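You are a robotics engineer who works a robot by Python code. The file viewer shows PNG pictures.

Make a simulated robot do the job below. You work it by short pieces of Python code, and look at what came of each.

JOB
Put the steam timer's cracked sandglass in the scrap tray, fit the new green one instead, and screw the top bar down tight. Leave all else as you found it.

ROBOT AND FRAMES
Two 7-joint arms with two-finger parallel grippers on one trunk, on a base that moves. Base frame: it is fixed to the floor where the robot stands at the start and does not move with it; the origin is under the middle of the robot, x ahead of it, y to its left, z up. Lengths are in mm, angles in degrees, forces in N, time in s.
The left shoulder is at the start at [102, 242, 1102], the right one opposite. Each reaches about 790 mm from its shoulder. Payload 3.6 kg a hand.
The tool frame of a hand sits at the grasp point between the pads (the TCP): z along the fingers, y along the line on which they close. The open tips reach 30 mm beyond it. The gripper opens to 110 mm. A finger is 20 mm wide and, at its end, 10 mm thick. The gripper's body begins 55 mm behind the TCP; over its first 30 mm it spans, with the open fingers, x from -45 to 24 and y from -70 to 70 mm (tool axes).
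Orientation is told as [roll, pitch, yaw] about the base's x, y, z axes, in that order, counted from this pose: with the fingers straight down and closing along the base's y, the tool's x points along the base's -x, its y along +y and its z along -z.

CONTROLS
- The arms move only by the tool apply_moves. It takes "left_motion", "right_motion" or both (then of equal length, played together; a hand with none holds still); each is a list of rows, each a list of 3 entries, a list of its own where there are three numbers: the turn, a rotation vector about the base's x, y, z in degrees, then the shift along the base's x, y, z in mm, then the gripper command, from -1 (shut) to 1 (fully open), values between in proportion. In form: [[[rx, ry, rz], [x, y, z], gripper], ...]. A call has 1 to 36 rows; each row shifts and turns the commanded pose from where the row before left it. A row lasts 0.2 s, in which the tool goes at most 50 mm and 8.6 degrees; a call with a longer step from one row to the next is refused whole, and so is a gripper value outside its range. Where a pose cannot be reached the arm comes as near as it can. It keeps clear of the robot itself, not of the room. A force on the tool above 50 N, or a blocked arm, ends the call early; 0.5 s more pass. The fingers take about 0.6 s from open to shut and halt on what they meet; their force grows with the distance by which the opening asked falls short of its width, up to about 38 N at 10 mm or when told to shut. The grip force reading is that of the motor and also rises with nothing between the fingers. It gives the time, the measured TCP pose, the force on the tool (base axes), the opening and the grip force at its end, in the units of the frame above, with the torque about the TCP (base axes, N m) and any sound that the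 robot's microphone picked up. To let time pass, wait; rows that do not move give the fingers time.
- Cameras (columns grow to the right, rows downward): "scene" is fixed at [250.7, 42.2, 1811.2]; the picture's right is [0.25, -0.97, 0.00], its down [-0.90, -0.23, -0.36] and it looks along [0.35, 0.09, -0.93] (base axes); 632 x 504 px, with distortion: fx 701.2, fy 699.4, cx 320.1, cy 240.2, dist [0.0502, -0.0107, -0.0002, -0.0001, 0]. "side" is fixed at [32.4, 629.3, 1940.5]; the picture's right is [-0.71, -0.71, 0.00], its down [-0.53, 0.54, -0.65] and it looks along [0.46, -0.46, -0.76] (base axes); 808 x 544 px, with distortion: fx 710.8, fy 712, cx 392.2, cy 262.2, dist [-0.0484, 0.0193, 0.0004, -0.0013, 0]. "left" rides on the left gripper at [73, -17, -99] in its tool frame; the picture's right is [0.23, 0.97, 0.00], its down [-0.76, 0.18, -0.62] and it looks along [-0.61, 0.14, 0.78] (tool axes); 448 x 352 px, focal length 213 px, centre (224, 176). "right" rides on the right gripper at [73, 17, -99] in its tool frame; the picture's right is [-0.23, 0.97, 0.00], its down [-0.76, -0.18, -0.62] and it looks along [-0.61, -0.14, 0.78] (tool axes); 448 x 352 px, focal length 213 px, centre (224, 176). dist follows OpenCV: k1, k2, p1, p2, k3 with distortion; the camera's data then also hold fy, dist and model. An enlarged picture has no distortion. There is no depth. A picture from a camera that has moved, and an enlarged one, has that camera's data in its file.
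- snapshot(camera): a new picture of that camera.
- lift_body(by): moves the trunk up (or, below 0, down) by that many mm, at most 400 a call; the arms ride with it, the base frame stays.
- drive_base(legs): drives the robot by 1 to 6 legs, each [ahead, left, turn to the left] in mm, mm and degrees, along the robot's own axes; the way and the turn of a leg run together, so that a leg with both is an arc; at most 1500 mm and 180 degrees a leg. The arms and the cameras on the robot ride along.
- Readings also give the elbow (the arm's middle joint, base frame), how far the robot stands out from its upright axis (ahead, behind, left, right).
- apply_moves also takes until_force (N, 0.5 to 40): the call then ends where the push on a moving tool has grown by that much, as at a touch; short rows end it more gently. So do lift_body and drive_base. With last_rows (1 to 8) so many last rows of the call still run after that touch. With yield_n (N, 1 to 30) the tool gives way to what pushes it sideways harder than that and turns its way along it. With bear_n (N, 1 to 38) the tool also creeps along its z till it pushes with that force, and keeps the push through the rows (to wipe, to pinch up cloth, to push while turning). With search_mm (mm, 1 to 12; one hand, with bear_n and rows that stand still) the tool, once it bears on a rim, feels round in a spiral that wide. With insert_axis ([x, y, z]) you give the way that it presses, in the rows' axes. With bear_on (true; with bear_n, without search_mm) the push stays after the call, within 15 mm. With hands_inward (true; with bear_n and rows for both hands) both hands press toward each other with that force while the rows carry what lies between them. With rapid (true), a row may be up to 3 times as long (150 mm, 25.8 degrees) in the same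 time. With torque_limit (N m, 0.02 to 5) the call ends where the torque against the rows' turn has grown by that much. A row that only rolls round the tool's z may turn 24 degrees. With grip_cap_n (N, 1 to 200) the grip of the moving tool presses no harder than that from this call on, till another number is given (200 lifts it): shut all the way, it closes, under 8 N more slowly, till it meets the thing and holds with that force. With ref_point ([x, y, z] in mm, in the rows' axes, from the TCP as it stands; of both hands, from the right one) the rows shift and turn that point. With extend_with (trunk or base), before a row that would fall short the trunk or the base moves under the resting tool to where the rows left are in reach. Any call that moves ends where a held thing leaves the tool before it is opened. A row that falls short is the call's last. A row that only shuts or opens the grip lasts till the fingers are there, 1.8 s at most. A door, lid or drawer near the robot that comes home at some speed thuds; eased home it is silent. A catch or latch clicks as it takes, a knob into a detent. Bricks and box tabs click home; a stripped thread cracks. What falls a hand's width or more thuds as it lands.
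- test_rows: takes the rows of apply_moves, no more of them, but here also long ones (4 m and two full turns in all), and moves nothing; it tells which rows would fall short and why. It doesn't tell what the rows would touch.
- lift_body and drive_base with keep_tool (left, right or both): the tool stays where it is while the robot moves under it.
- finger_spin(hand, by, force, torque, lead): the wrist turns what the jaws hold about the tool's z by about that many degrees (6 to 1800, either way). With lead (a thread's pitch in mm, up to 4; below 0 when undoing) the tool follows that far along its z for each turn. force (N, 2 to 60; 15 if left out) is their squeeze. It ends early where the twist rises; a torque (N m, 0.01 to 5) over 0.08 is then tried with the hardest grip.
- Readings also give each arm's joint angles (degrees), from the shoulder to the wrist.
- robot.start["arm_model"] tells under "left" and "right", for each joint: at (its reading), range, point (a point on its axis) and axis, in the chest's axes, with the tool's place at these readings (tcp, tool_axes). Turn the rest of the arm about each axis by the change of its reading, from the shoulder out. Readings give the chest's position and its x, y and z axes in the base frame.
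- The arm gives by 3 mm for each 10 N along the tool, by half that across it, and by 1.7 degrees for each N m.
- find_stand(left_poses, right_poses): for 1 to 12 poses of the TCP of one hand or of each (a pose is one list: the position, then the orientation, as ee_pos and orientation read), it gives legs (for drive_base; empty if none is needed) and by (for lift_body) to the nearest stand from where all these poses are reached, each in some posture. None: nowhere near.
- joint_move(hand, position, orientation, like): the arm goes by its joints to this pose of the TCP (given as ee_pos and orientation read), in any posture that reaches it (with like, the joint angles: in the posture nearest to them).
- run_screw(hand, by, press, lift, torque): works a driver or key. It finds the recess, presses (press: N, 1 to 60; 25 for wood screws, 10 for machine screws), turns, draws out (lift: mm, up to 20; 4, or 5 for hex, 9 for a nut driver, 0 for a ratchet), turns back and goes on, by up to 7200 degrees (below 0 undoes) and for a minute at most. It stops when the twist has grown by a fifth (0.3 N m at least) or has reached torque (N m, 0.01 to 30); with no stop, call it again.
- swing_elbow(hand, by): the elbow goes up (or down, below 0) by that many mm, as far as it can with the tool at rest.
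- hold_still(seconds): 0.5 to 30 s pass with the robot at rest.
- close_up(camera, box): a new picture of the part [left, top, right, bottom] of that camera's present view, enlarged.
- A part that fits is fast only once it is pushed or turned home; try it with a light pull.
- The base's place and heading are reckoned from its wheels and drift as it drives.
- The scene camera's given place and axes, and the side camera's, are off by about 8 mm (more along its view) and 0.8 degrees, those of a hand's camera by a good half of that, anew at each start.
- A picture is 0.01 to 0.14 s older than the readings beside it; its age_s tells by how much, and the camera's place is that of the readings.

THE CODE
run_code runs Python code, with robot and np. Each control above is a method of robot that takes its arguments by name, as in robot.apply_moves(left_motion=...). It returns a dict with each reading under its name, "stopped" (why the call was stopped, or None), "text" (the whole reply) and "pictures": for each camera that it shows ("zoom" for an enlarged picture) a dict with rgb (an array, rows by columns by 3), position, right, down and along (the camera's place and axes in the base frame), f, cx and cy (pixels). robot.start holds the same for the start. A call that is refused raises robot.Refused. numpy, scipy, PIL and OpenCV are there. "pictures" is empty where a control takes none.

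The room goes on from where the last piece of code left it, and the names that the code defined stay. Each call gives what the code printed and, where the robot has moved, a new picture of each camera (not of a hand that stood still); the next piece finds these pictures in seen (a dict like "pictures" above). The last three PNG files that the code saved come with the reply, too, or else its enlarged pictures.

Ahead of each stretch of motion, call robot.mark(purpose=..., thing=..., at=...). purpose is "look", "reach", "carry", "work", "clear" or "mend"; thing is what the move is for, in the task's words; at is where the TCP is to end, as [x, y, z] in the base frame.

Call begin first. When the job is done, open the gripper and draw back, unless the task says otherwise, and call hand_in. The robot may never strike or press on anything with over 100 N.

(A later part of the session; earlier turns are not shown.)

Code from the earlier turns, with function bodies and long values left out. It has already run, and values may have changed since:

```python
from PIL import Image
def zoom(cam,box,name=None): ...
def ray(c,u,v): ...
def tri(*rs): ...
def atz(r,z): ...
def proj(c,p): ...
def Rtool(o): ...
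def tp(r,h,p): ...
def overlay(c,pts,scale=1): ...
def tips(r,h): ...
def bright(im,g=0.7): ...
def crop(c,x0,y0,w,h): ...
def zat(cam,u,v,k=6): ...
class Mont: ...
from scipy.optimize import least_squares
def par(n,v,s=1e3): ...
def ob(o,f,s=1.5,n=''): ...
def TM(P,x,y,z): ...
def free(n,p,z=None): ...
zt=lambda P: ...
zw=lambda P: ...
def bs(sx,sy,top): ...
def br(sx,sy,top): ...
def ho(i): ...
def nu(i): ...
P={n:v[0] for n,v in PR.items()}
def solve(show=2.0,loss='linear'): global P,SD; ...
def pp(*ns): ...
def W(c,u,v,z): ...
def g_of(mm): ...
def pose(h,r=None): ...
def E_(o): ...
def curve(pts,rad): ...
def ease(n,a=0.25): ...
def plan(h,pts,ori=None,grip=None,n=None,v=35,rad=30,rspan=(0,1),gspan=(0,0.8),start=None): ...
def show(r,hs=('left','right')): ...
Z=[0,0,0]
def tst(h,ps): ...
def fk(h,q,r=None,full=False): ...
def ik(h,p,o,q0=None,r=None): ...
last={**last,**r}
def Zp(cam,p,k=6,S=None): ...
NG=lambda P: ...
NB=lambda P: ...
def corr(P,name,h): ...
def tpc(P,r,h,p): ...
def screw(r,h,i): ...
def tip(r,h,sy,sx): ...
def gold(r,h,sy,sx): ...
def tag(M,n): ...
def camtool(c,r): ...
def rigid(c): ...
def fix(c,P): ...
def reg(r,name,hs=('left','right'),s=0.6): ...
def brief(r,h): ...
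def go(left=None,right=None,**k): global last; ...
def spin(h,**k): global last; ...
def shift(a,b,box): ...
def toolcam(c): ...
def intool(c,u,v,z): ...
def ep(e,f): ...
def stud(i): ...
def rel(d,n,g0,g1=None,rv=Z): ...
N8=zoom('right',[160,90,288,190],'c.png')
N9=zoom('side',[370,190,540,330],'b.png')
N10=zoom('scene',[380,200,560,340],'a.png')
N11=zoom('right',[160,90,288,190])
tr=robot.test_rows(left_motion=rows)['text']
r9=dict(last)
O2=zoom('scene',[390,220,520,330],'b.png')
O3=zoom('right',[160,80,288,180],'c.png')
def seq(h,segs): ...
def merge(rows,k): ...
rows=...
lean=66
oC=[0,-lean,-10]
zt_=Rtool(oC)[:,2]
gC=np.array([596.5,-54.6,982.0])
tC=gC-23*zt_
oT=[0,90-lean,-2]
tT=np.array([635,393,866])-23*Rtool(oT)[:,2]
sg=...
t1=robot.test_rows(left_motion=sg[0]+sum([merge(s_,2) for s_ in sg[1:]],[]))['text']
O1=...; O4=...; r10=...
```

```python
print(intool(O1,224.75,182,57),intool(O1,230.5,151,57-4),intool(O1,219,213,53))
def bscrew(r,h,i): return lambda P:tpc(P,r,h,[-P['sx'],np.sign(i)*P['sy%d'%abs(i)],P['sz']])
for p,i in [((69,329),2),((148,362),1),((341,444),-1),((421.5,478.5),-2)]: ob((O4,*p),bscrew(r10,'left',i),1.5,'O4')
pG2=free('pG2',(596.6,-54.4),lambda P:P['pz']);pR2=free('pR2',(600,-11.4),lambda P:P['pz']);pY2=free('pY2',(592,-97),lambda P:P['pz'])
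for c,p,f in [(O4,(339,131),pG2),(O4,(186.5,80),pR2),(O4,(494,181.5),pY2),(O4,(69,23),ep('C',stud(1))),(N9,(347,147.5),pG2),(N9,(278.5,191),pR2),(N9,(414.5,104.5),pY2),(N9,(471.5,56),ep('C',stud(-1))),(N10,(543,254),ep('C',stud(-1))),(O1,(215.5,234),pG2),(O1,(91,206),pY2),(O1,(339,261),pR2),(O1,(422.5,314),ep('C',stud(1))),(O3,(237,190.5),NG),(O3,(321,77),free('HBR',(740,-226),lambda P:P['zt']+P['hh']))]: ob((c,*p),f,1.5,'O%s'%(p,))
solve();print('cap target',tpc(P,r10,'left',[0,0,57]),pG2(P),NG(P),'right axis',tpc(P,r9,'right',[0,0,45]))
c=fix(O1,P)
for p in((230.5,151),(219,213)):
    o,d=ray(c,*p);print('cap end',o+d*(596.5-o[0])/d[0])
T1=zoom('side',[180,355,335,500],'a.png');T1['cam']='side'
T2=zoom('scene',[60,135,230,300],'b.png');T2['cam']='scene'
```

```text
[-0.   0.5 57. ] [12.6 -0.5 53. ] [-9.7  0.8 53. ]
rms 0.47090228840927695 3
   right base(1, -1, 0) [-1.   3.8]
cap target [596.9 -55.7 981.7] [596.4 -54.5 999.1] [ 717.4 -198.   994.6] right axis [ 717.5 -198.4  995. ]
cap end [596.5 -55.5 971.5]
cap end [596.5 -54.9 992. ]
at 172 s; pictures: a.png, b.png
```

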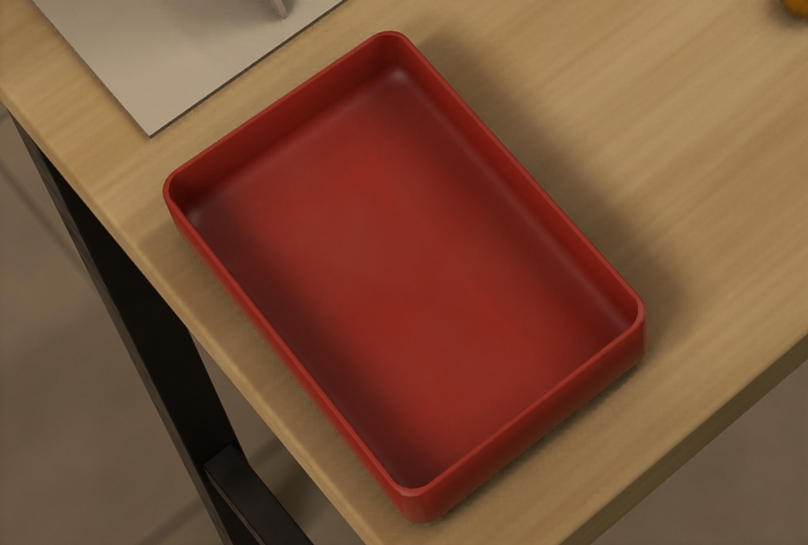

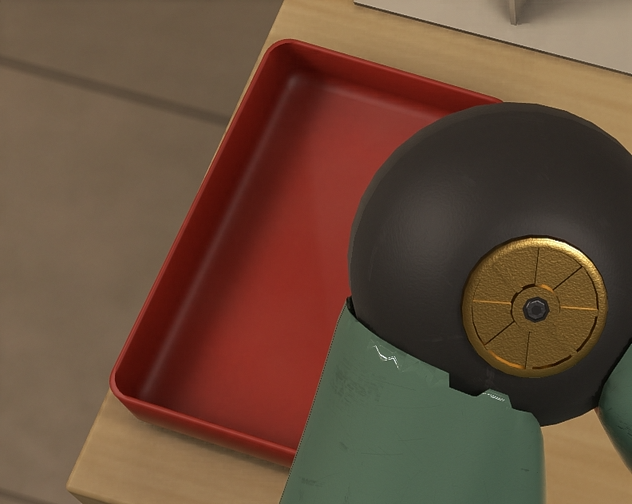

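```python
BL=tri(ray(fix(T1,P),166,187),ray(fix(T2,P),281,42));FL=tri(ray(fix(T1,P),412,493),ray(fix(T2,P),113,390));zr=(BL[0][2]+FL[0][2])/2
print(BL,FL,W(T1,393,33,zr),W(T1,644,310,zr))
go(left=rel(34*zt_+[-0.3,0.9,0],5,g_of(32)),until_force=4)
O6=zoom('left',[130,70,310,220]);O6.update(cam='left')
if not last['stopped']:
    go(left=[[Z,Z,-1]]*3,grip_cap_n=12)
    r11=dict(last)
    O7=zoom('left',[130,70,310,220]);O7.update(cam='left')
    if np.linalg.norm(last['left_contact_force'])<6 and 19<last['left_opening']<27:
        robot.mark(purpose='carry',thing='cracked sandglass, to the scrap tray',at=tT.tolist())
        go(left=[[Z,[0,0,d],-1] for d in(2,4,5,5,5,5)],until_force=5)
    O8=zoom('left',[130,70,310,220]);O8.update(cam='left')
    Image.fromarray(bright(np.hstack([O6['rgb'],O7['rgb'],O8['rgb']]))).save('a.png')
O9=zoom('scene',[400,225,530,335],'b.png');O9['cam']='scene'
O10=zoom('right',[0,0,160,126],'c.png')
```

```text
(array([686.3, 452.6, 881.8]), [0.44888762471289184, 0.448887624712448]) (array([493.2, 463.2, 885.1]), [0.10424925125539439, 0.10424925125542857]) [677.3 330.9 883.4] [488.  341.  883.4]
clock: 173.8
left_ee_pos: [578.4, -52.0, 991.2]
left_orientation: [0.2, -65.8, -10.1]
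left_contact_force: [0.6, -0.3, -0.2]
left_torque: [-0.01, 0.01, 0.02]
left_opening: 31.7
left_grasp_force: 0.1
left_joint angles: [131.4, -1.9, -116.8, 122.4, 72.2, -103.2, 160.8]
left_elbow: [471.5, 202.1, 1235.5]
left joints allow a turn about the tool's z of: [340.0, -100.0]
clock: 175.1
left_ee_pos: [576.0, -50.3, 991.3]
left_orientation: [0.6, -66.1, -10.5]
left_contact_force: [-0.4, -0.4, 0.9]
left_mean force: [0.23, -0.05, 0.68]
left_torque: [-0.01, -0.09, 0.0]
left_opening: 24.0
left_grasp_force: 10.0
left_joint angles: [131.5, -2.0, -116.9, 122.6, 72.2, -103.8, 161.3]
left_elbow: [470.7, 203.4, 1241.1]
left joints allow a turn about the tool's z of: [340.0, -100.0]
clock: 176.7
left_ee_pos: [576.1, -51.2, 1017.3]
left_orientation: [0.6, -65.9, -10.6]
left_contact_force: [-0.3, 0.4, 0.6]
left_torque: [-0.01, 0.01, -0.02]
left_opening: 24.0
left_grasp_force: 10.5
left_joint angles: [134.2, -0.1, -113.8, 123.1, 75.1, -102.6, 157.8]
left_elbow: [467.7, 213.4, 1248.4]
left joints allow a turn about the tool's z of: [340.0, -20.0]
at 177 s; pictures: scene, left, side, a.png, b.png, c.png
```

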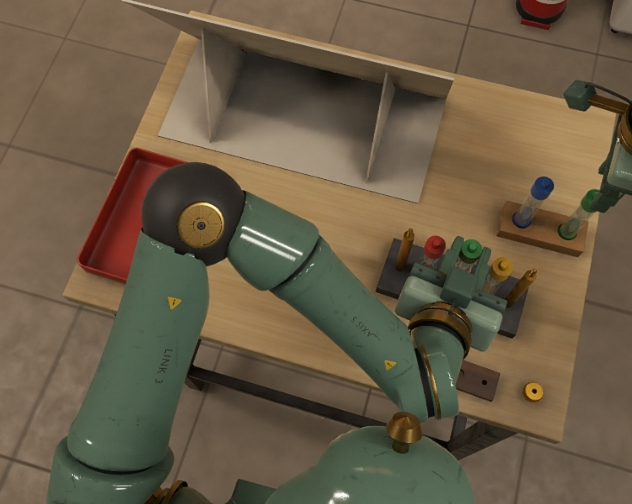

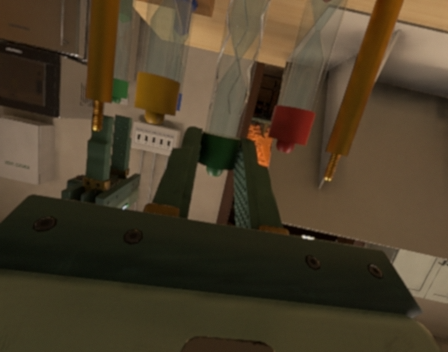

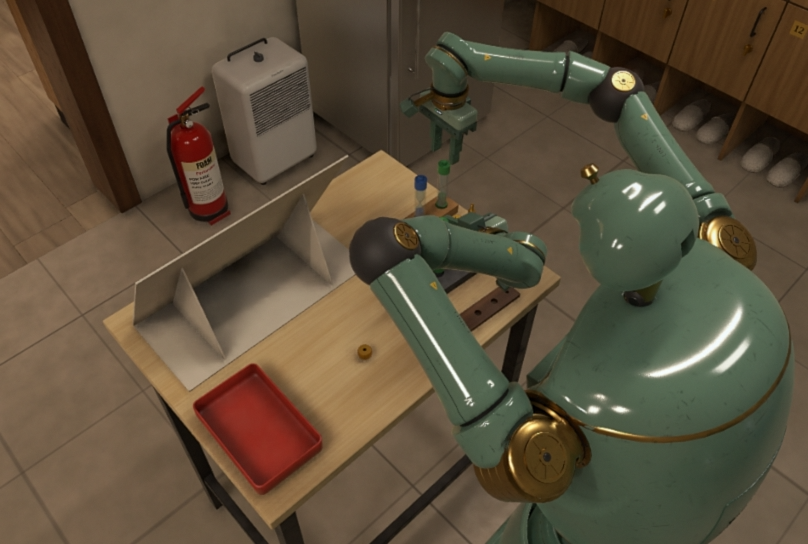

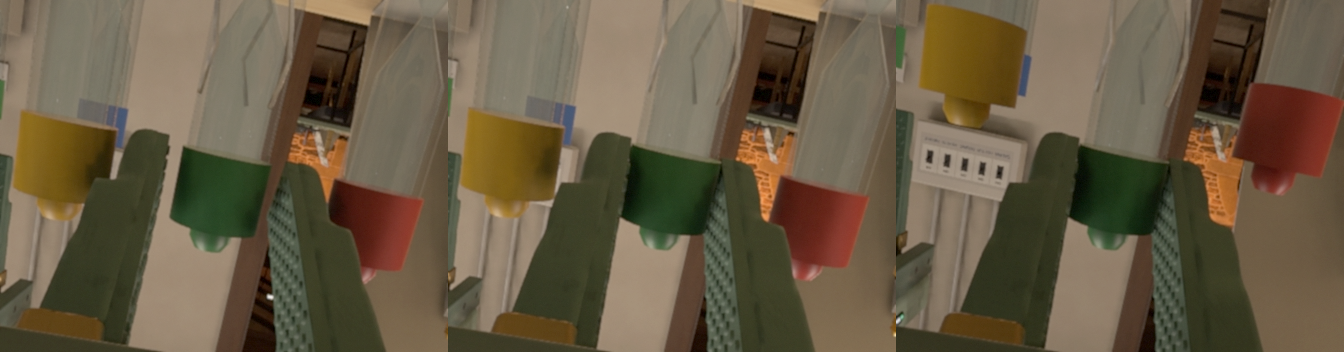

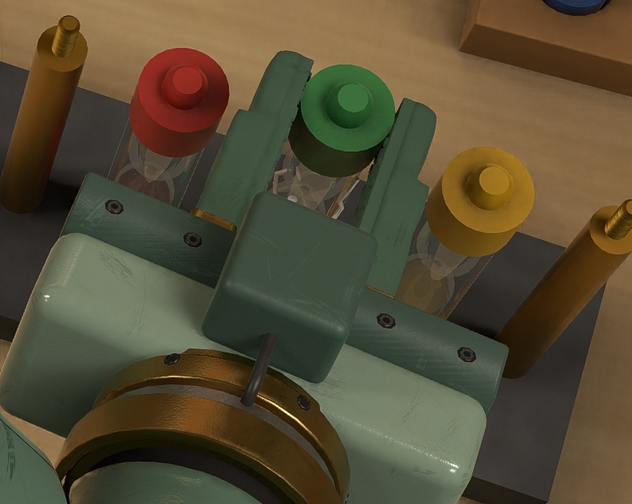

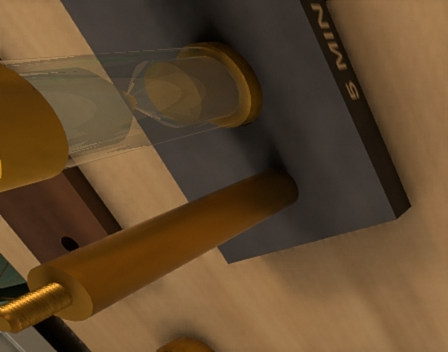

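```python
p=np.array(last['left_ee_pos'])
oT=[0,23.5,-3];tT=np.array([634,394.5,875])-23*Rtool(oT)[:,2]
rows=plan('left',[p+[0,0,5],p+[-42,6,7],[545,100,1025],tT+[-10,-60,100],tT+[0,0,50],tT],oT,rad=[4,15,50,50,30],rspan=(0.18,0.85),v=32)
t1=robot.test_rows(left_motion=rows)['text'];print(len(rows),t1)
if 'every row' in t1:
    go(left=rows)
    T3=zoom('side',[180,355,335,500],'a.png');T3['cam']='side'
    T4=zoom('scene',[60,135,230,300],'b.png');T4['cam']='scene'
```

```text
22 every row is in reach
clock: 181.4
left_ee_pos: [644.4, 395.3, 895.7]
left_orientation: [-0.2, 23.6, -2.8]
left_contact_force: [-1.1, -0.1, -0.4]
left_torque: [-0.02, -0.02, 0.01]
left_opening: 23.9
left_grasp_force: 10.3
left_joint angles: [111.6, 42.9, -113.7, 60.1, 153.3, -125.4, 55.6]
left_elbow: [437.3, 434.2, 1122.9]
left joints allow a turn about the tool's z of: [260.0, -130.0]
at 181 s; pictures: scene, left, side, a.png, b.png
```

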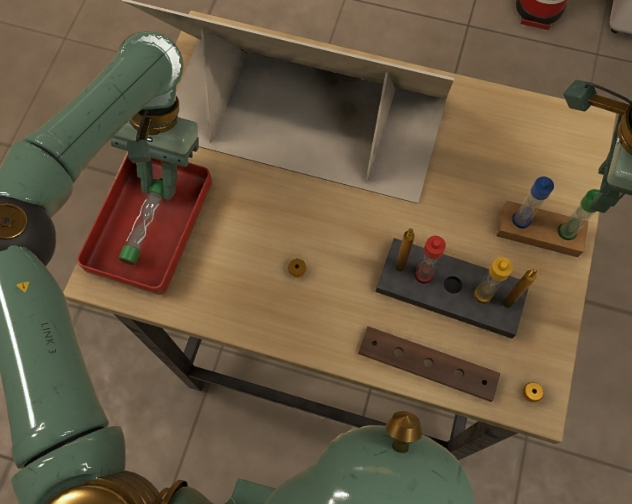

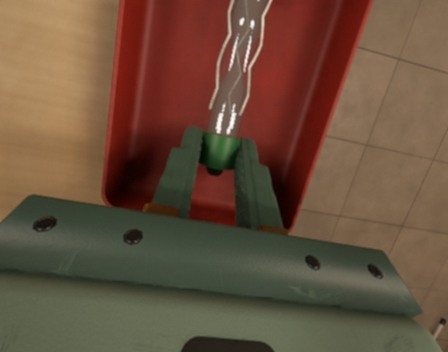

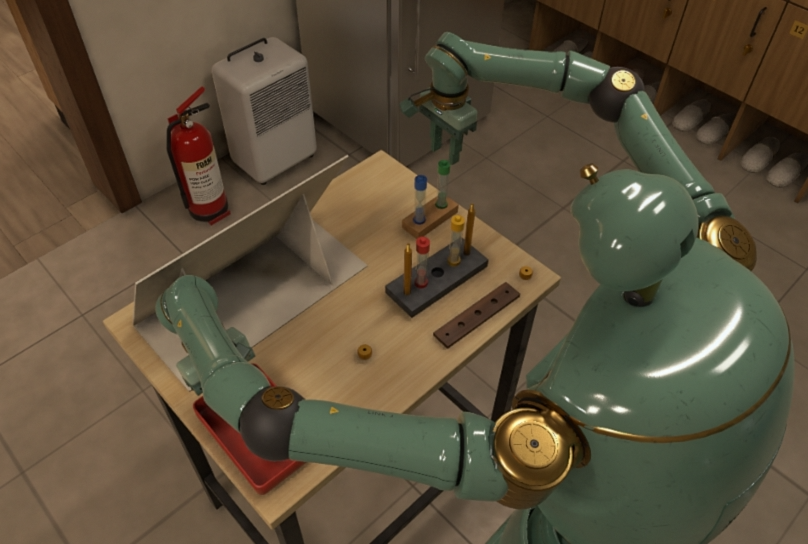

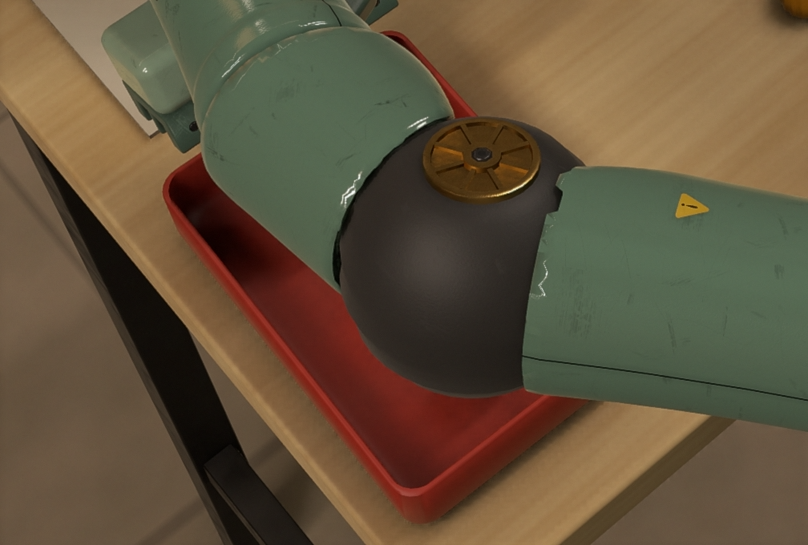

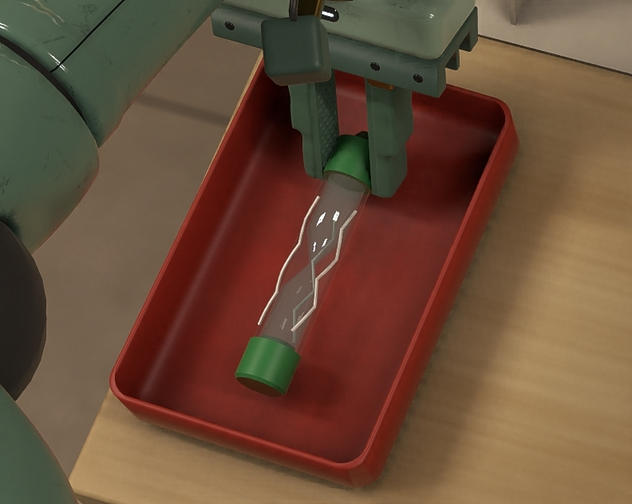

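```python
go(left=[[Z,[0,0,-2.5],-1]]*3+[[Z,[0,0,-1.2],-1]]*7,until_force=2.5)
T5=zoom('scene',[100,165,200,280],'a.png');T5['cam']='scene'
O11=zoom('left',[130,70,310,220]);print(shift(O8,O11,(180,150,265,255)))
U1=zat(*Zp('scene',[596.4,-54.9,873]));U2=zat(*Zp('side',[596.4,-54.9,873]))
Image.fromarray(bright(U1['rgb'],0.5)).save('b.png');Image.fromarray(bright(U2['rgb'],0.5)).save('c.png')
```

```text
clock: 183.1
left_ee_pos: [644.5, 395.4, 888.0]
left_orientation: [0.0, 23.7, -2.6]
left_contact_force: [-0.1, 0.6, 1.4]
left_torque: [0.04, 0.07, -0.01]
left_opening: 23.9
left_grasp_force: 9.9
left_joint angles: [110.2, 42.6, -113.3, 59.5, 152.2, -124.3, 54.8]
left_elbow: [439.8, 431.5, 1120.8]
left joints allow a turn about the tool's z of: [250.0, -130.0]
stopped in row 6 (left hand): the force on the tool changed by as much as was asked; the commanded pose now lies on the row's line, as far along as the tool got
(-6.89, 40.31, 0.505)
at 183 s; pictures: scene, left, side, a.png, b.png, c.png
```

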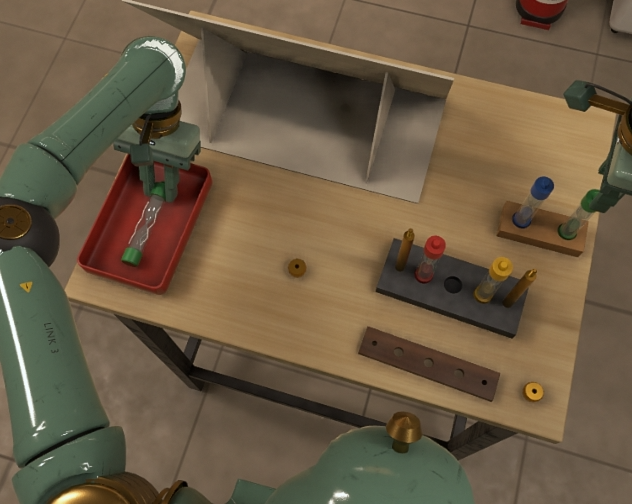

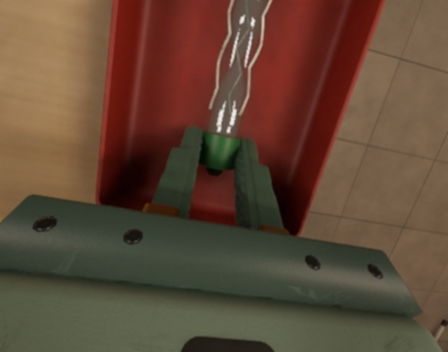

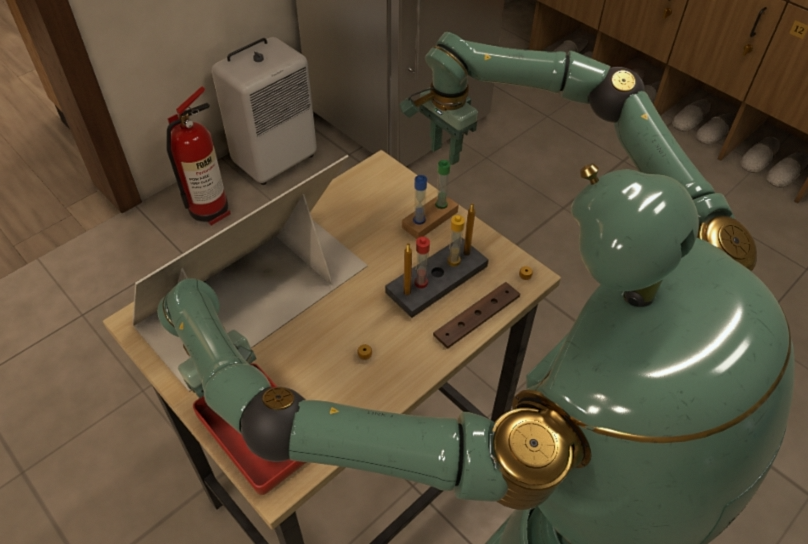

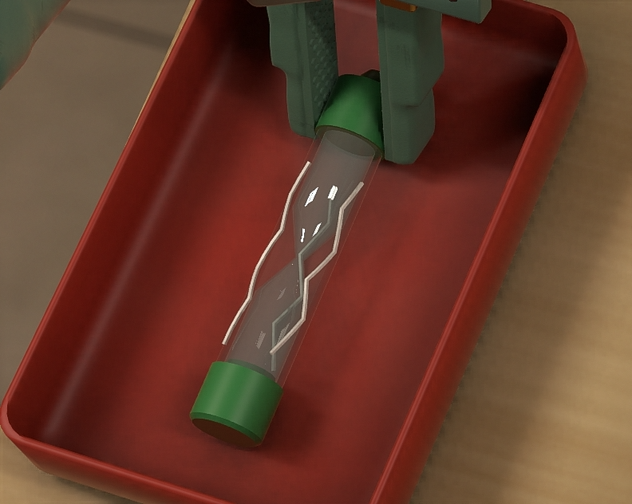

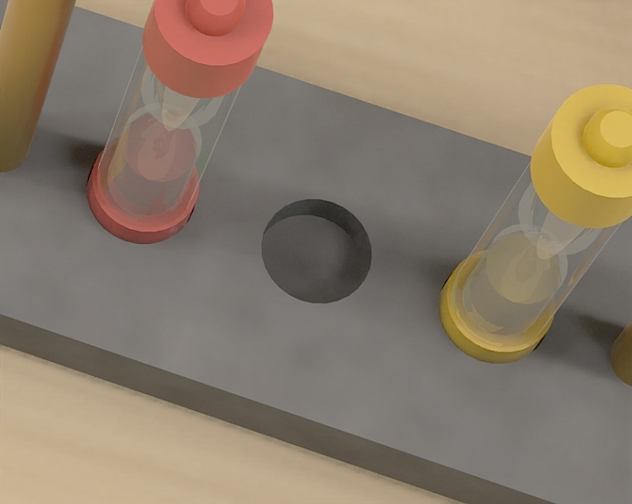

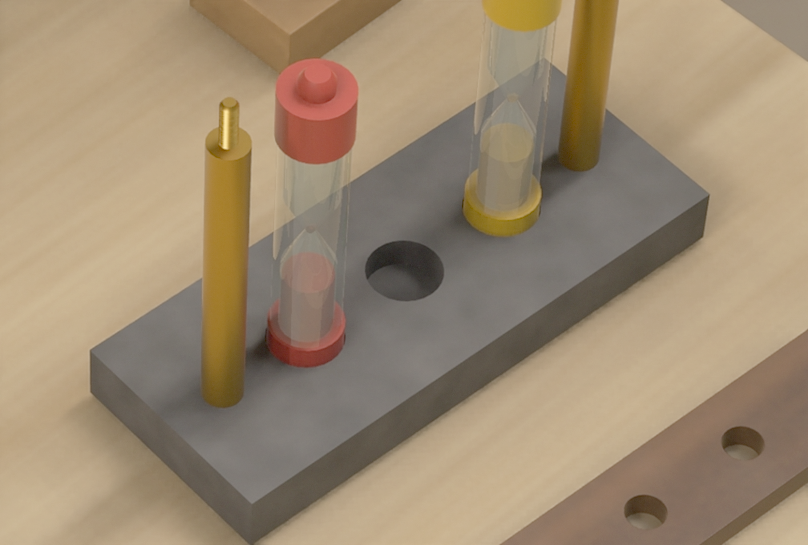

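```python
robot.mark(purpose='clear',thing='cracked sandglass',at=[644,395,950])
go(left=[[Z,Z,g_of(30)],[Z,Z,g_of(38)],[Z,Z,g_of(38)]])
robot.mark(purpose='reach',thing='left thumb nut',at=[571,166,883])
p=np.array(last['left_ee_pos'])
rows=plan('left',[p+[0,0,75],[571,166,955],[571,166,905]],[0,0,-6],g_of(40),rad=[35,40],rspan=(0.12,0.85))
t1=robot.test_rows(left_motion=rows)['text'];print(len(rows),t1)
if 'every row' in t1: go(left=rows)
print('socket',W(U1,316.5,251,873),W(U2,404.5,270.5,873),np.linalg.norm(W(U1,261.5,248,873)-W(U1,372,254,873)),np.linalg.norm(W(U2,365,270.5,873)-W(U2,444,270.5,873)))
print('cap',np.linalg.norm(W(U2,275,93,992)-W(U2,358,93,992)))
O12=zoom('right',[160,80,288,180]);O12.update(cam='right');s=shift(O3,O12,(200,140,275,220));print(s,intool(O12,237+s[0],190.5+s[1],45.4))
robot.mark(purpose='reach',thing='new green sandglass',at=[717.4,-198,999.5])
go(right=rel([-0.1,0.4,-40.5],5,g_of(38),g_of(35)))
r12=dict(last);reg(r12,'r12')
V1=zoom('right',[160,100,288,200],'a.png');V1.update(cam='right',rd='r12')
V2=zat(*Zp('side',[717,-198,990]));Image.fromarray(bright(V2['rgb'])).save('b.png')
```

```text
clock: 184.1
left_ee_pos: [644.3, 395.3, 887.7]
left_orientation: [0.1, 23.2, -2.6]
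left_contact_force: [0.6, -0.1, 0.7]
left_mean force: [0.22, -0.16, 0.17]
left_torque: [-0.02, 0.02, 0.02]
left_opening: 37.9
left_grasp_force: 0.1
left_joint angles: [110.3, 42.9, -113.2, 60.2, 151.6, -123.7, 54.9]
left_elbow: [436.0, 433.5, 1120.7]
left joints allow a turn about the tool's z of: [250.0, -130.0]
13 every row is in reach
clock: 187.2
left_ee_pos: [571.3, 164.4, 904.1]
left_orientation: [0.0, 0.5, -6.1]
left_contact_force: [-0.1, 0.2, -0.7]
left_torque: [0.02, 0.01, -0.03]
left_opening: 40.9
left_grasp_force: 0.0
left_joint angles: [116.5, 39.5, -107.8, 111.0, 124.7, -93.3, 91.1]
left_elbow: [443.7, 419.9, 1149.6]
left joints allow a turn about the tool's z of: [300.0, -100.0]
socket [596.7 -54.7 873. ] [596.8 -55.1 873. ] 25.904579259719494 25.790505858883378
cap 24.94796210609305
(0.76, 3.02, 0.998) [-0.3 -0.1 45.4]
clock: 188.5
right_ee_pos: [716.3, -197.3, 1000.9]
right_orientation: [-0.1, -0.1, -95.7]
right_contact_force: [0.1, 0.3, -0.2]
right_torque: [0.01, -0.01, 0.04]
right_opening: 34.5
right_grasp_force: 0.0
right_joint angles: [122.5, 25.4, -108.6, 66.0, -104.1, 107.1, -81.0]
right_elbow: [472.5, -348.2, 1190.5]
right joints allow a turn about the tool's z of: [260.0, -90.0]
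at 189 s; pictures: scene, right, left, side, a.png, b.png
```

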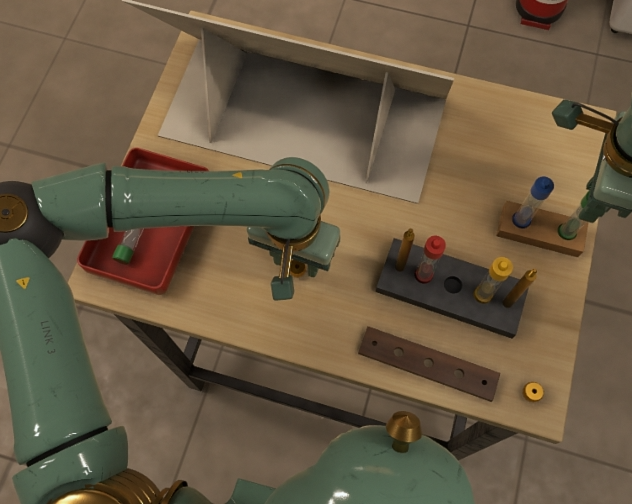

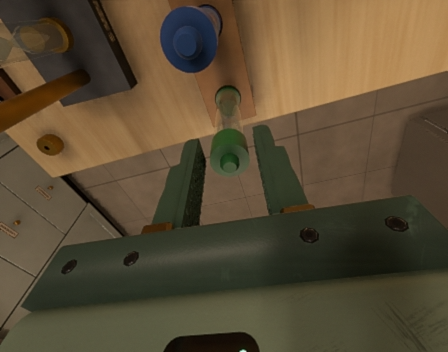

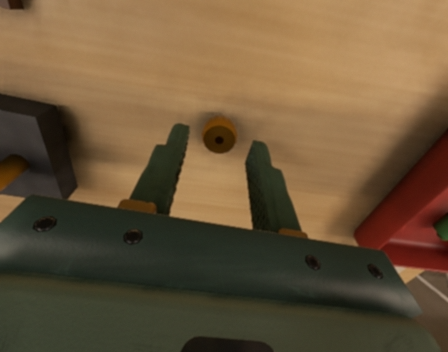

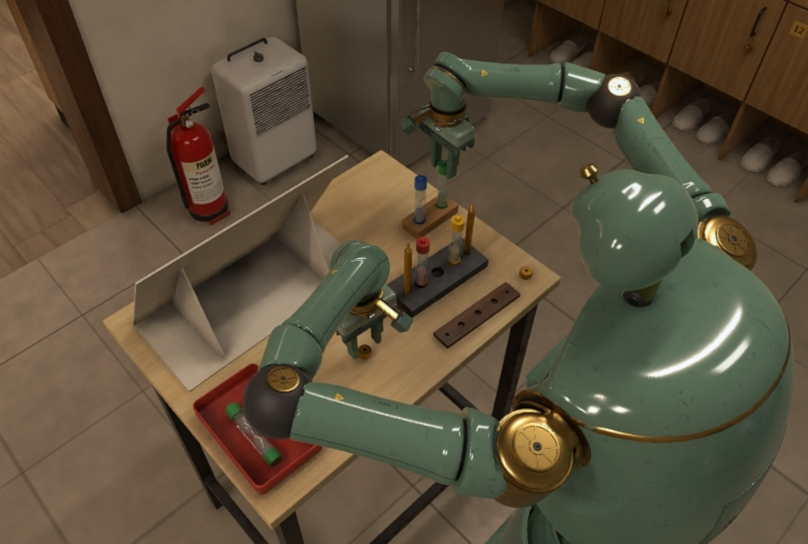

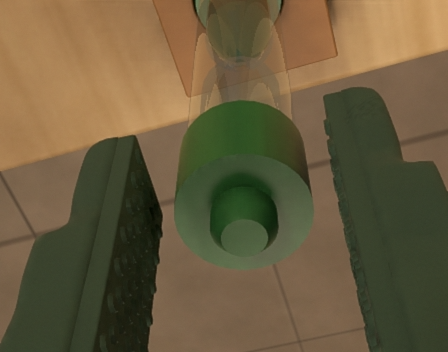

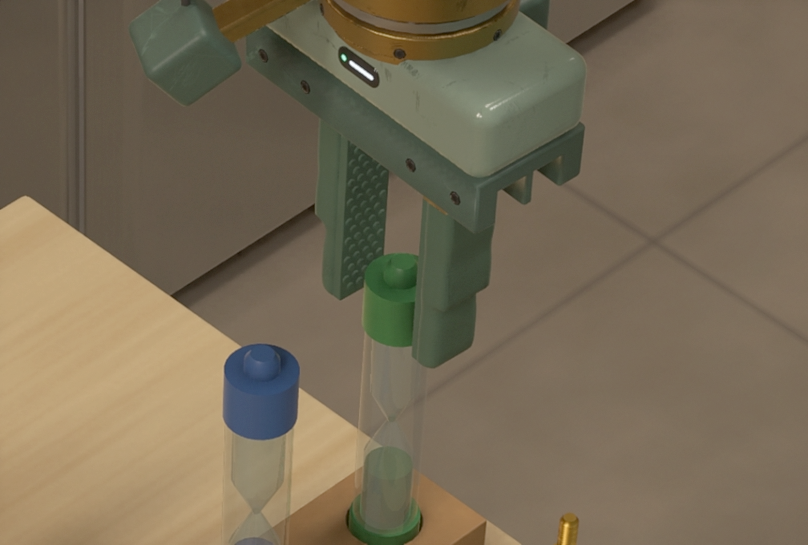

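```python
q=intool(V1,244.5,238,5.6);print(q)
d=Rtool(last['right_orientation'])@np.array([0,q[1],0])
go(right=[[Z,[float(d[0]),float(d[1]),0],g_of(30)],[Z,Z,-1],[Z,Z,-1]],grip_cap_n=15)
r13=dict(last)
V3=zoom('right',[160,100,288,200]);V3.update(cam='right')
if np.linalg.norm(last['right_contact_force'])<6 and 20<last['right_opening']<27:
    robot.mark(purpose='carry',thing='new green sandglass, to the middle socket',at=[596.6,-54.8,1004.5])
    r=go(right=[[Z,[0,0,d],-1] for d in(2,4,5,5,5)],until_force=5)
    if not r['stopped']:
        p=np.array(last['right_ee_pos'])
        rows=plan('right',[p+[0,0,13],[658,-185,1034],[650,-60,1034],[596.6,-54.8,1034],[596.6,-54.8,1020.5]],[0,0,-95.5],rad=[8,35,35,10],v=28)
        t1=robot.test_rows(right_motion=rows)['text'];print(len(rows),t1)
        if 'every row' in t1: go(right=rows)
r14=dict(last);reg(r14,'r14',['right'])
V4=zoom('right',[160,100,288,200]);V4.update(cam='right',rd='r14');print(shift(V3,V4,(205,180,285,260)))
V5=zoom('right',[180,60,280,140],'a.png');V5.update(cam='right',rd='r14')
U3=zat(*Zp('scene',[596.4,-54.9,873]));U4=zat(*Zp('side',[596.4,-54.9,873]))
Image.fromarray(bright(U3['rgb'],0.5)).save('b.png');Image.fromarray(bright(U4['rgb'],0.5)).save('c.png')
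```

```text
[-1.4  0.4  5.6]
clock: 189.9
right_ee_pos: [717.9, -197.8, 999.0]
right_orientation: [0.0, 0.0, -95.7]
right_contact_force: [0.7, 0.3, 0.5]
right_mean force: [-0.19, -0.59, -0.13]
right_torque: [0.0, -0.02, 0.0]
right_opening: 24.1
right_grasp_force: 13.4
right_joint angles: [122.5, 25.4, -108.6, 65.9, -104.1, 107.0, -81.0]
right_elbow: [472.5, -348.2, 1190.5]
right joints allow a turn about the tool's z of: [260.0, -90.0]
clock: 191.3
right_ee_pos: [717.3, -197.8, 1020.0]
right_orientation: [0.0, 0.0, -95.7]
right_contact_force: [0.2, -0.2, -0.2]
right_torque: [-0.02, -0.02, -0.04]
right_opening: 24.1
right_grasp_force: 13.4
right_joint angles: [124.6, 24.8, -109.0, 64.7, -103.6, 109.4, -83.0]
right_elbow: [469.8, -349.3, 1201.8]
right joints allow a turn about the tool's z of: [260.0, -90.0]
11 every row is in reach
clock: 193.9
right_ee_pos: [597.7, -54.2, 1021.1]
right_orientation: [0.0, 0.0, -95.7]
right_contact_force: [0.4, 0.3, -0.8]
right_torque: [-0.04, -0.01, 0.03]
right_opening: 24.1
right_grasp_force: 13.2
right_joint angles: [125.4, 19.0, -99.2, 91.5, -102.9, 106.5, -47.6]
right_elbow: [476.3, -314.4, 1212.3]
right joints allow a turn about the tool's z of: [250.0, -120.0]
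(0.02, -0.24, 0.971)
at 194 s; pictures: scene, right, side, a.png, b.png, c.png
```

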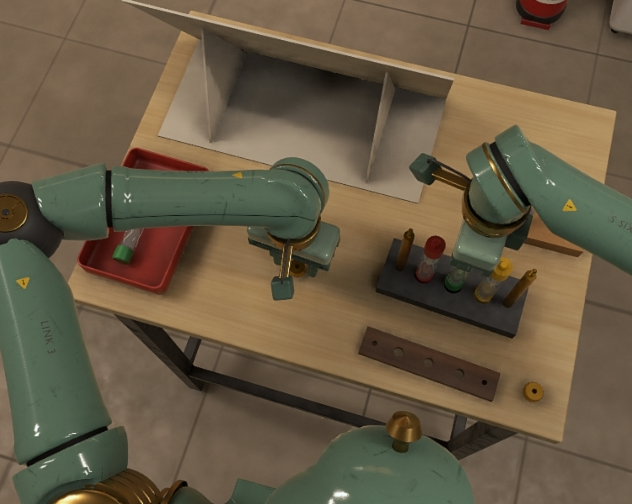

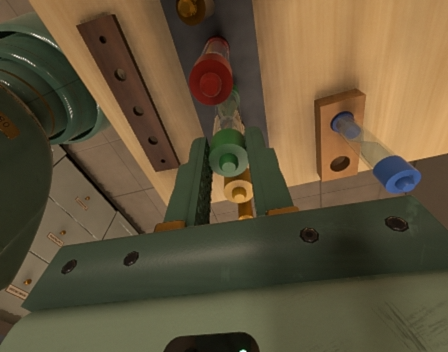

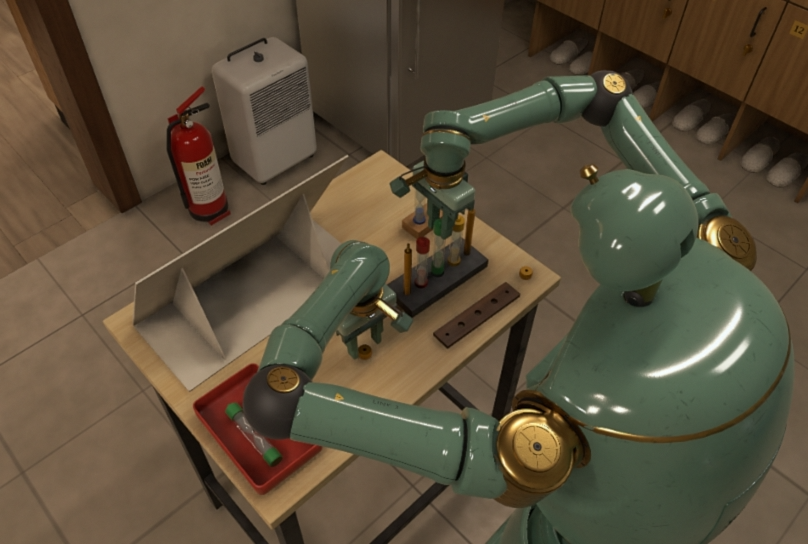

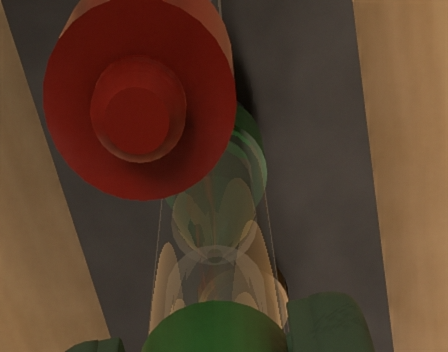

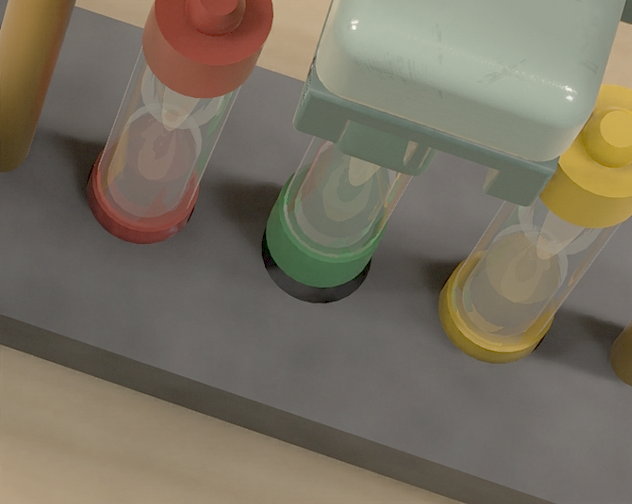

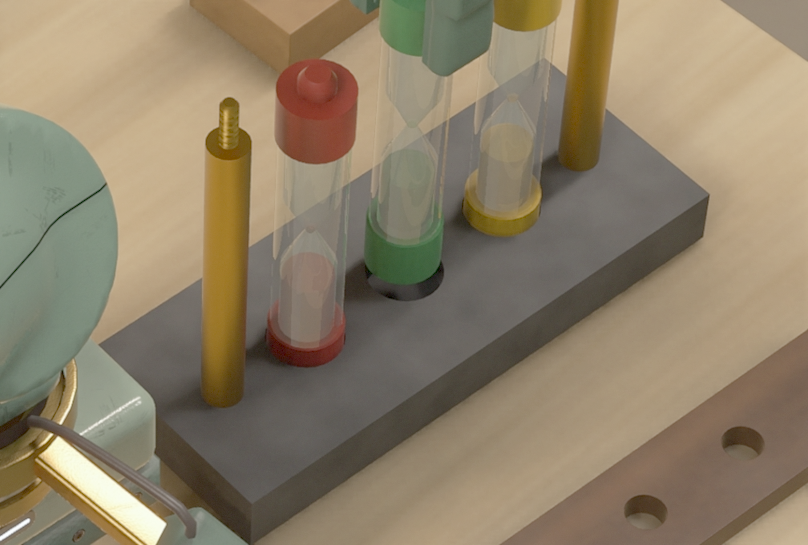

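```python
from scipy.ndimage import map_coordinates,gaussian_filter
def projs(c,X):
    q=np.asarray(X,float)-c['position'];w=q@c['along'];return np.c_[c['cx']+c['f']*(q@c['right'])/w,c['cy']+c['f']*(q@c['down'])/w]
def edgepts(img,pts,nrm,R=6,sign=0):
    out=[];s=np.arange(-R,R+.01,.25)
    for p,n in zip(pts,nrm):
        xy=p+s[:,None]*n;v=map_coordinates(img,[xy[:,1],xy[:,0]],order=1);g=np.gradient(v);g=np.abs(g) if sign==0 else g*sign
        g=gaussian_filter(g,2);out.append(p+s[np.argmax(g)]*n)
    return np.array(out)
def circ(c0,r,a): return np.c_[c0[0]+r*np.cos(a),c0[1]+r*np.sin(a),np.full(len(a),c0[2])]
def fitcirc(cam,img,c0,r,a=None,sign=0,R=6,fixr=False):
    c=fix(cam,P);a=np.linspace(0,2*np.pi,60,endpoint=False) if a is None else a
    p=projs(c,circ(c0,r,a));t=projs(c,circ(c0,r,a+1e-3))-p;n=np.c_[t[:,1],-t[:,0]];n/=np.linalg.norm(n,axis=1)[:,None]
    n*=np.sign(((p-proj(c,c0))*n).sum(1))[:,None]
    e=edgepts(img,p,n,R,sign);X=np.array([atz(ray(c,*q),c0[2]) for q in e])[:,:2]
    f=lambda x:np.linalg.norm(X-x[:2],axis=1)-(r if fixr else x[2])
    o=least_squares(f,[c0[0],c0[1],r],loss='cauchy',f_scale=0.15);return np.round(o.x,2).tolist(),round(float(np.median(np.abs(o.fun))),2)
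gray=lambda c:gaussian_filter(c['rgb'].astype(float).mean(2),0.7)
grn=lambda c:gaussian_filter(c['rgb'][...,1].astype(float)-c['rgb'][...,0],0.7)
res_=[]
for a,b in((U1,U3),(U2,U4)):
    s,_=fitcirc(a,gray(a),[596.7,-54.9,873],13,sign=1);print('socket',s,_)
    c=fix(b,P);v=c['position'][:2]-[596.7,-54.9];az=np.arctan2(v[1],v[0])
    g,_=fitcirc(b,grn(b),[596.7,-54.9,880],12.5,a=az+np.linspace(-1.4,1.4,30),sign=-1,R=9,fixr=True);print('cap',g,_)
    o=c['position']-[s[0]-596.7,s[1]+54.9,0];d=np.array([g[0],g[1],880])-c['position'];res_.append((o,d/np.linalg.norm(d)))
q,e=tri(*res_);print(np.round(q-[596.7,-54.9,873],2).tolist(),e)
```

```text
socket [596.81, -54.62, 12.93] 0.03
cap [598.02, -53.98, 12.5] 0.03
socket [596.95, -55.04, 12.9] 0.03
cap [598.26, -54.9, 12.5] 0.05
[0.86, 0.73, 7.9] [0.02360319551013122, 0.023603195510075538]
at 194 s; pictures: none, as the robot has not moved
```

```python
go(right=[[Z,[-0.6,-0.5,-1.5],-1],[Z,[-0.26,-0.23,-2],-1]]+[[Z,[0,0,-2],-1]]*6+[[Z,[0,0,-1.2],-1]]*6,until_force=3)
r15=dict(last)
V6=zoom('right',[160,100,288,200]);V6.update(cam='right');print(shift(V3,V6,(205,180,285,260)))
U5=zat(*Zp('scene',[596.4,-54.9,873]));U6=zat(*Zp('side',[596.4,-54.9,873]))
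Image.fromarray(bright(U5['rgb'],0.5)).save('b.png');Image.fromarray(bright(U6['rgb'],0.5)).save('c.png')
```

```text
clock: 196.7
right_ee_pos: [595.2, -55.2, 1003.9]
right_orientation: [0.0, 0.1, -95.7]
right_contact_force: [0.4, -0.2, -1.1]
right_torque: [0.06, -0.03, -0.01]
right_opening: 24.1
right_grasp_force: 12.9
right_joint angles: [123.5, 19.7, -99.6, 93.4, -103.9, 104.4, -45.6]
right_elbow: [476.2, -319.5, 1201.0]
right joints allow a turn about the tool's z of: [250.0, -120.0]
stopped in row 12 (right hand): the force on the tool changed by as much as was asked; the commanded pose now lies on the row's line, as far along as the tool got
(0.07, -0.01, 0.967)
at 197 s; pictures: scene, right, side, b.png, c.png
```

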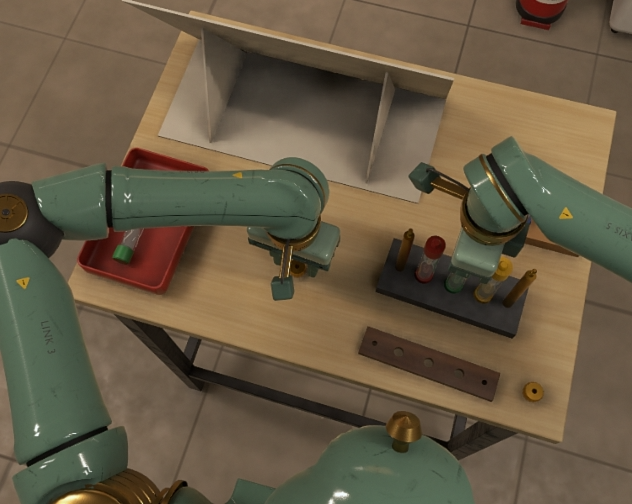

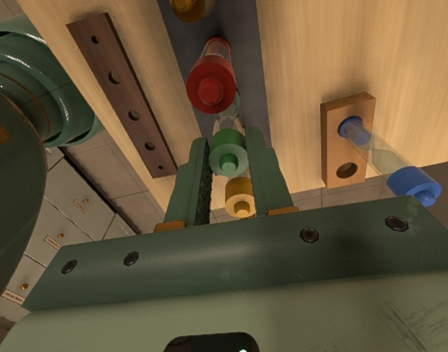

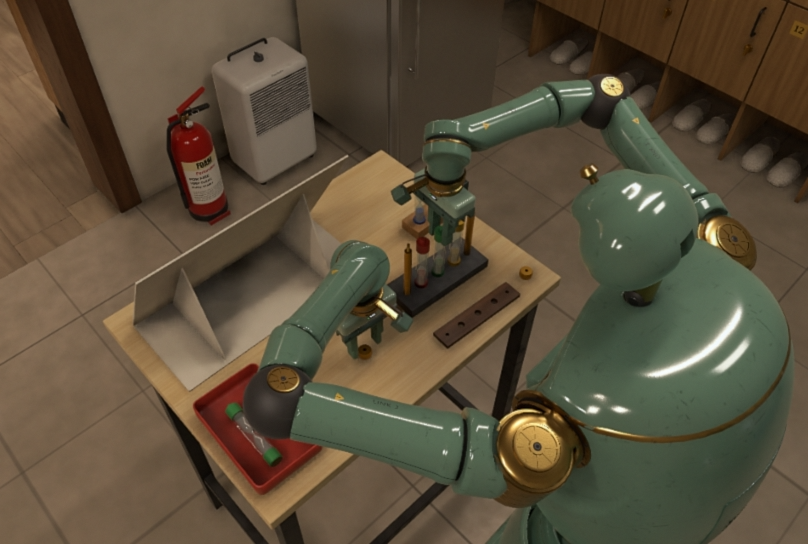

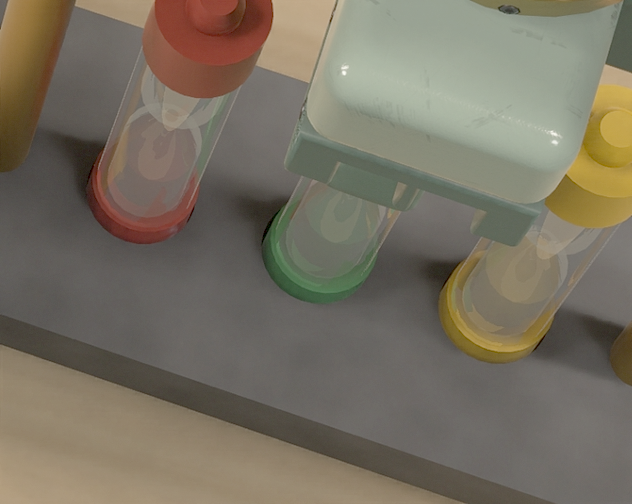

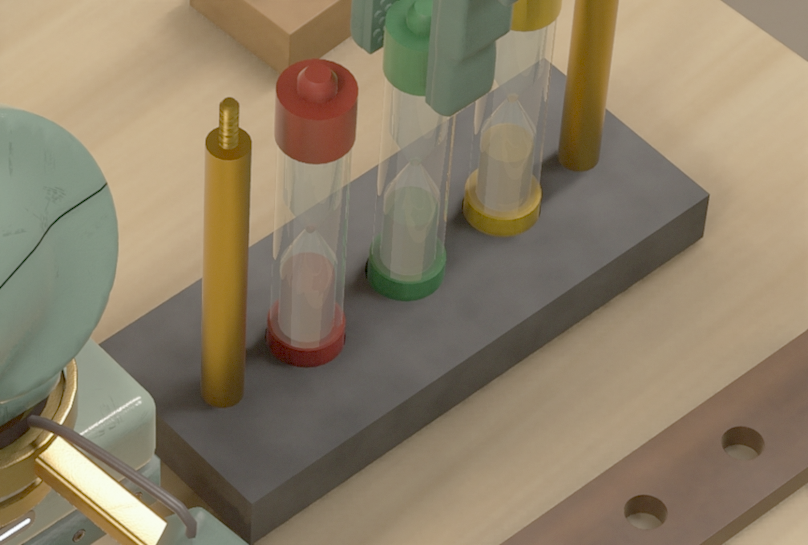

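```python
robot.mark(purpose='clear',thing='new green sandglass',at=[596,-55,1045])
go(right=[[Z,Z,g_of(30)],[Z,Z,g_of(38)],[Z,Z,g_of(42)]])
robot.mark(purpose='reach',thing='top bar',at=[483.2,-45.9,881.3])
p=np.array(last['right_ee_pos'])
rows=plan('right',[p+[0,0,52],[483.2,-45.9,1050],[483.2,-45.9,884]],[0,0,-95.8],g_of(53),rad=[16,55],gspan=(0,0.3))
t1=robot.test_rows(right_motion=rows)['text'];print(len(rows),t1)
if 'every row' in t1: go(right=rows)
r16=dict(last)
X1=zoom('right',[160,90,288,190],'c.png');X1.update(cam='right');X1f=dict(robot.snapshot(camera='right')['pictures']['right'],cam='right')
s=shift(N8,X1,(195,215,275,250));print(s,intool(N8,238,213.5,22.3),intool(X1,238+s[0],213.5+s[1],22.3+3))
X2=zoom('side',[370,190,540,330],'b.png');X2['cam']='side'
X3=zoom('scene',[380,200,560,340],'a.png');X3['cam']='scene'
for n,a,b in [('R',(198,156),(278.5,191)),('G',(316.5,194),(347,147.5)),('Y',(436,234),(414.5,104.5)),('sL',(108.5,111),(221.5,212)),('sR',(543,254),(471.5,56))]:
    sa=shift(N10,X3,(int(a[0])-18,int(a[1])-16,int(a[0])+18,int(a[1])+22));sb=shift(N9,X2,(int(b[0])-16,int(b[1])-12,int(b[0])+16,int(b[1])+22))
    print(n,sa,sb,tri(ray(fix(X3,P),a[0]+sa[0],a[1]+sa[1]),ray(fix(X2,P),b[0]+sb[0],b[1]+sb[1]))[0])
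```

```text
clock: 198.1
right_ee_pos: [596.7, -55.2, 1003.2]
right_orientation: [-0.1, 0.1, -95.7]
right_contact_force: [0.0, 0.2, -0.5]
right_mean force: [-0.01, -0.02, -0.05]
right_torque: [-0.02, -0.01, 0.02]
right_opening: 42.0
right_grasp_force: 0.0
right_joint angles: [123.4, 19.7, -99.6, 93.2, -103.8, 104.5, -45.8]
right_elbow: [476.2, -319.5, 1201.0]
right joints allow a turn about the tool's z of: [250.0, -120.0]
11 every row is in reach
clock: 200.6
right_ee_pos: [482.5, -45.9, 884.1]
right_orientation: [-0.1, 0.0, -95.4]
right_contact_force: [0.1, -0.6, -0.4]
right_torque: [-0.01, -0.02, -0.02]
right_opening: 53.3
right_grasp_force: 0.0
right_joint angles: [111.2, 21.1, -103.2, 119.7, -116.1, 92.4, -14.5]
right_elbow: [492.9, -327.1, 1139.0]
right joints allow a turn about the tool's z of: [220.0, -160.0]
(1.8, -9.3, 0.988) [ 0.3 -0.1 22.3] [ 0.5  0.3 25.3]
R (-0.04, -0.13, 0.991) (-0.05, 0.06, 0.994) [600.  -11.2 999.9]
G (0.68, 0.37, 0.969) (0.7, -0.13, 0.978) [596.4 -54.6 999.3]
Y (-0.27, -0.06, 0.987) (0.14, 0.08, 0.989) [ 592.1  -97.  1000. ]
sL (-0.0, 0.08, 0.993) (-0.03, 0.36, 0.941) [ 604.2   22.9 1009.3]
sR (0.01, -0.03, 0.998) (-0.02, -0.02, 0.998) [ 589.  -132.1 1010.4]
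at 201 s; pictures: scene, right, side, c.png, b.png, a.png
```

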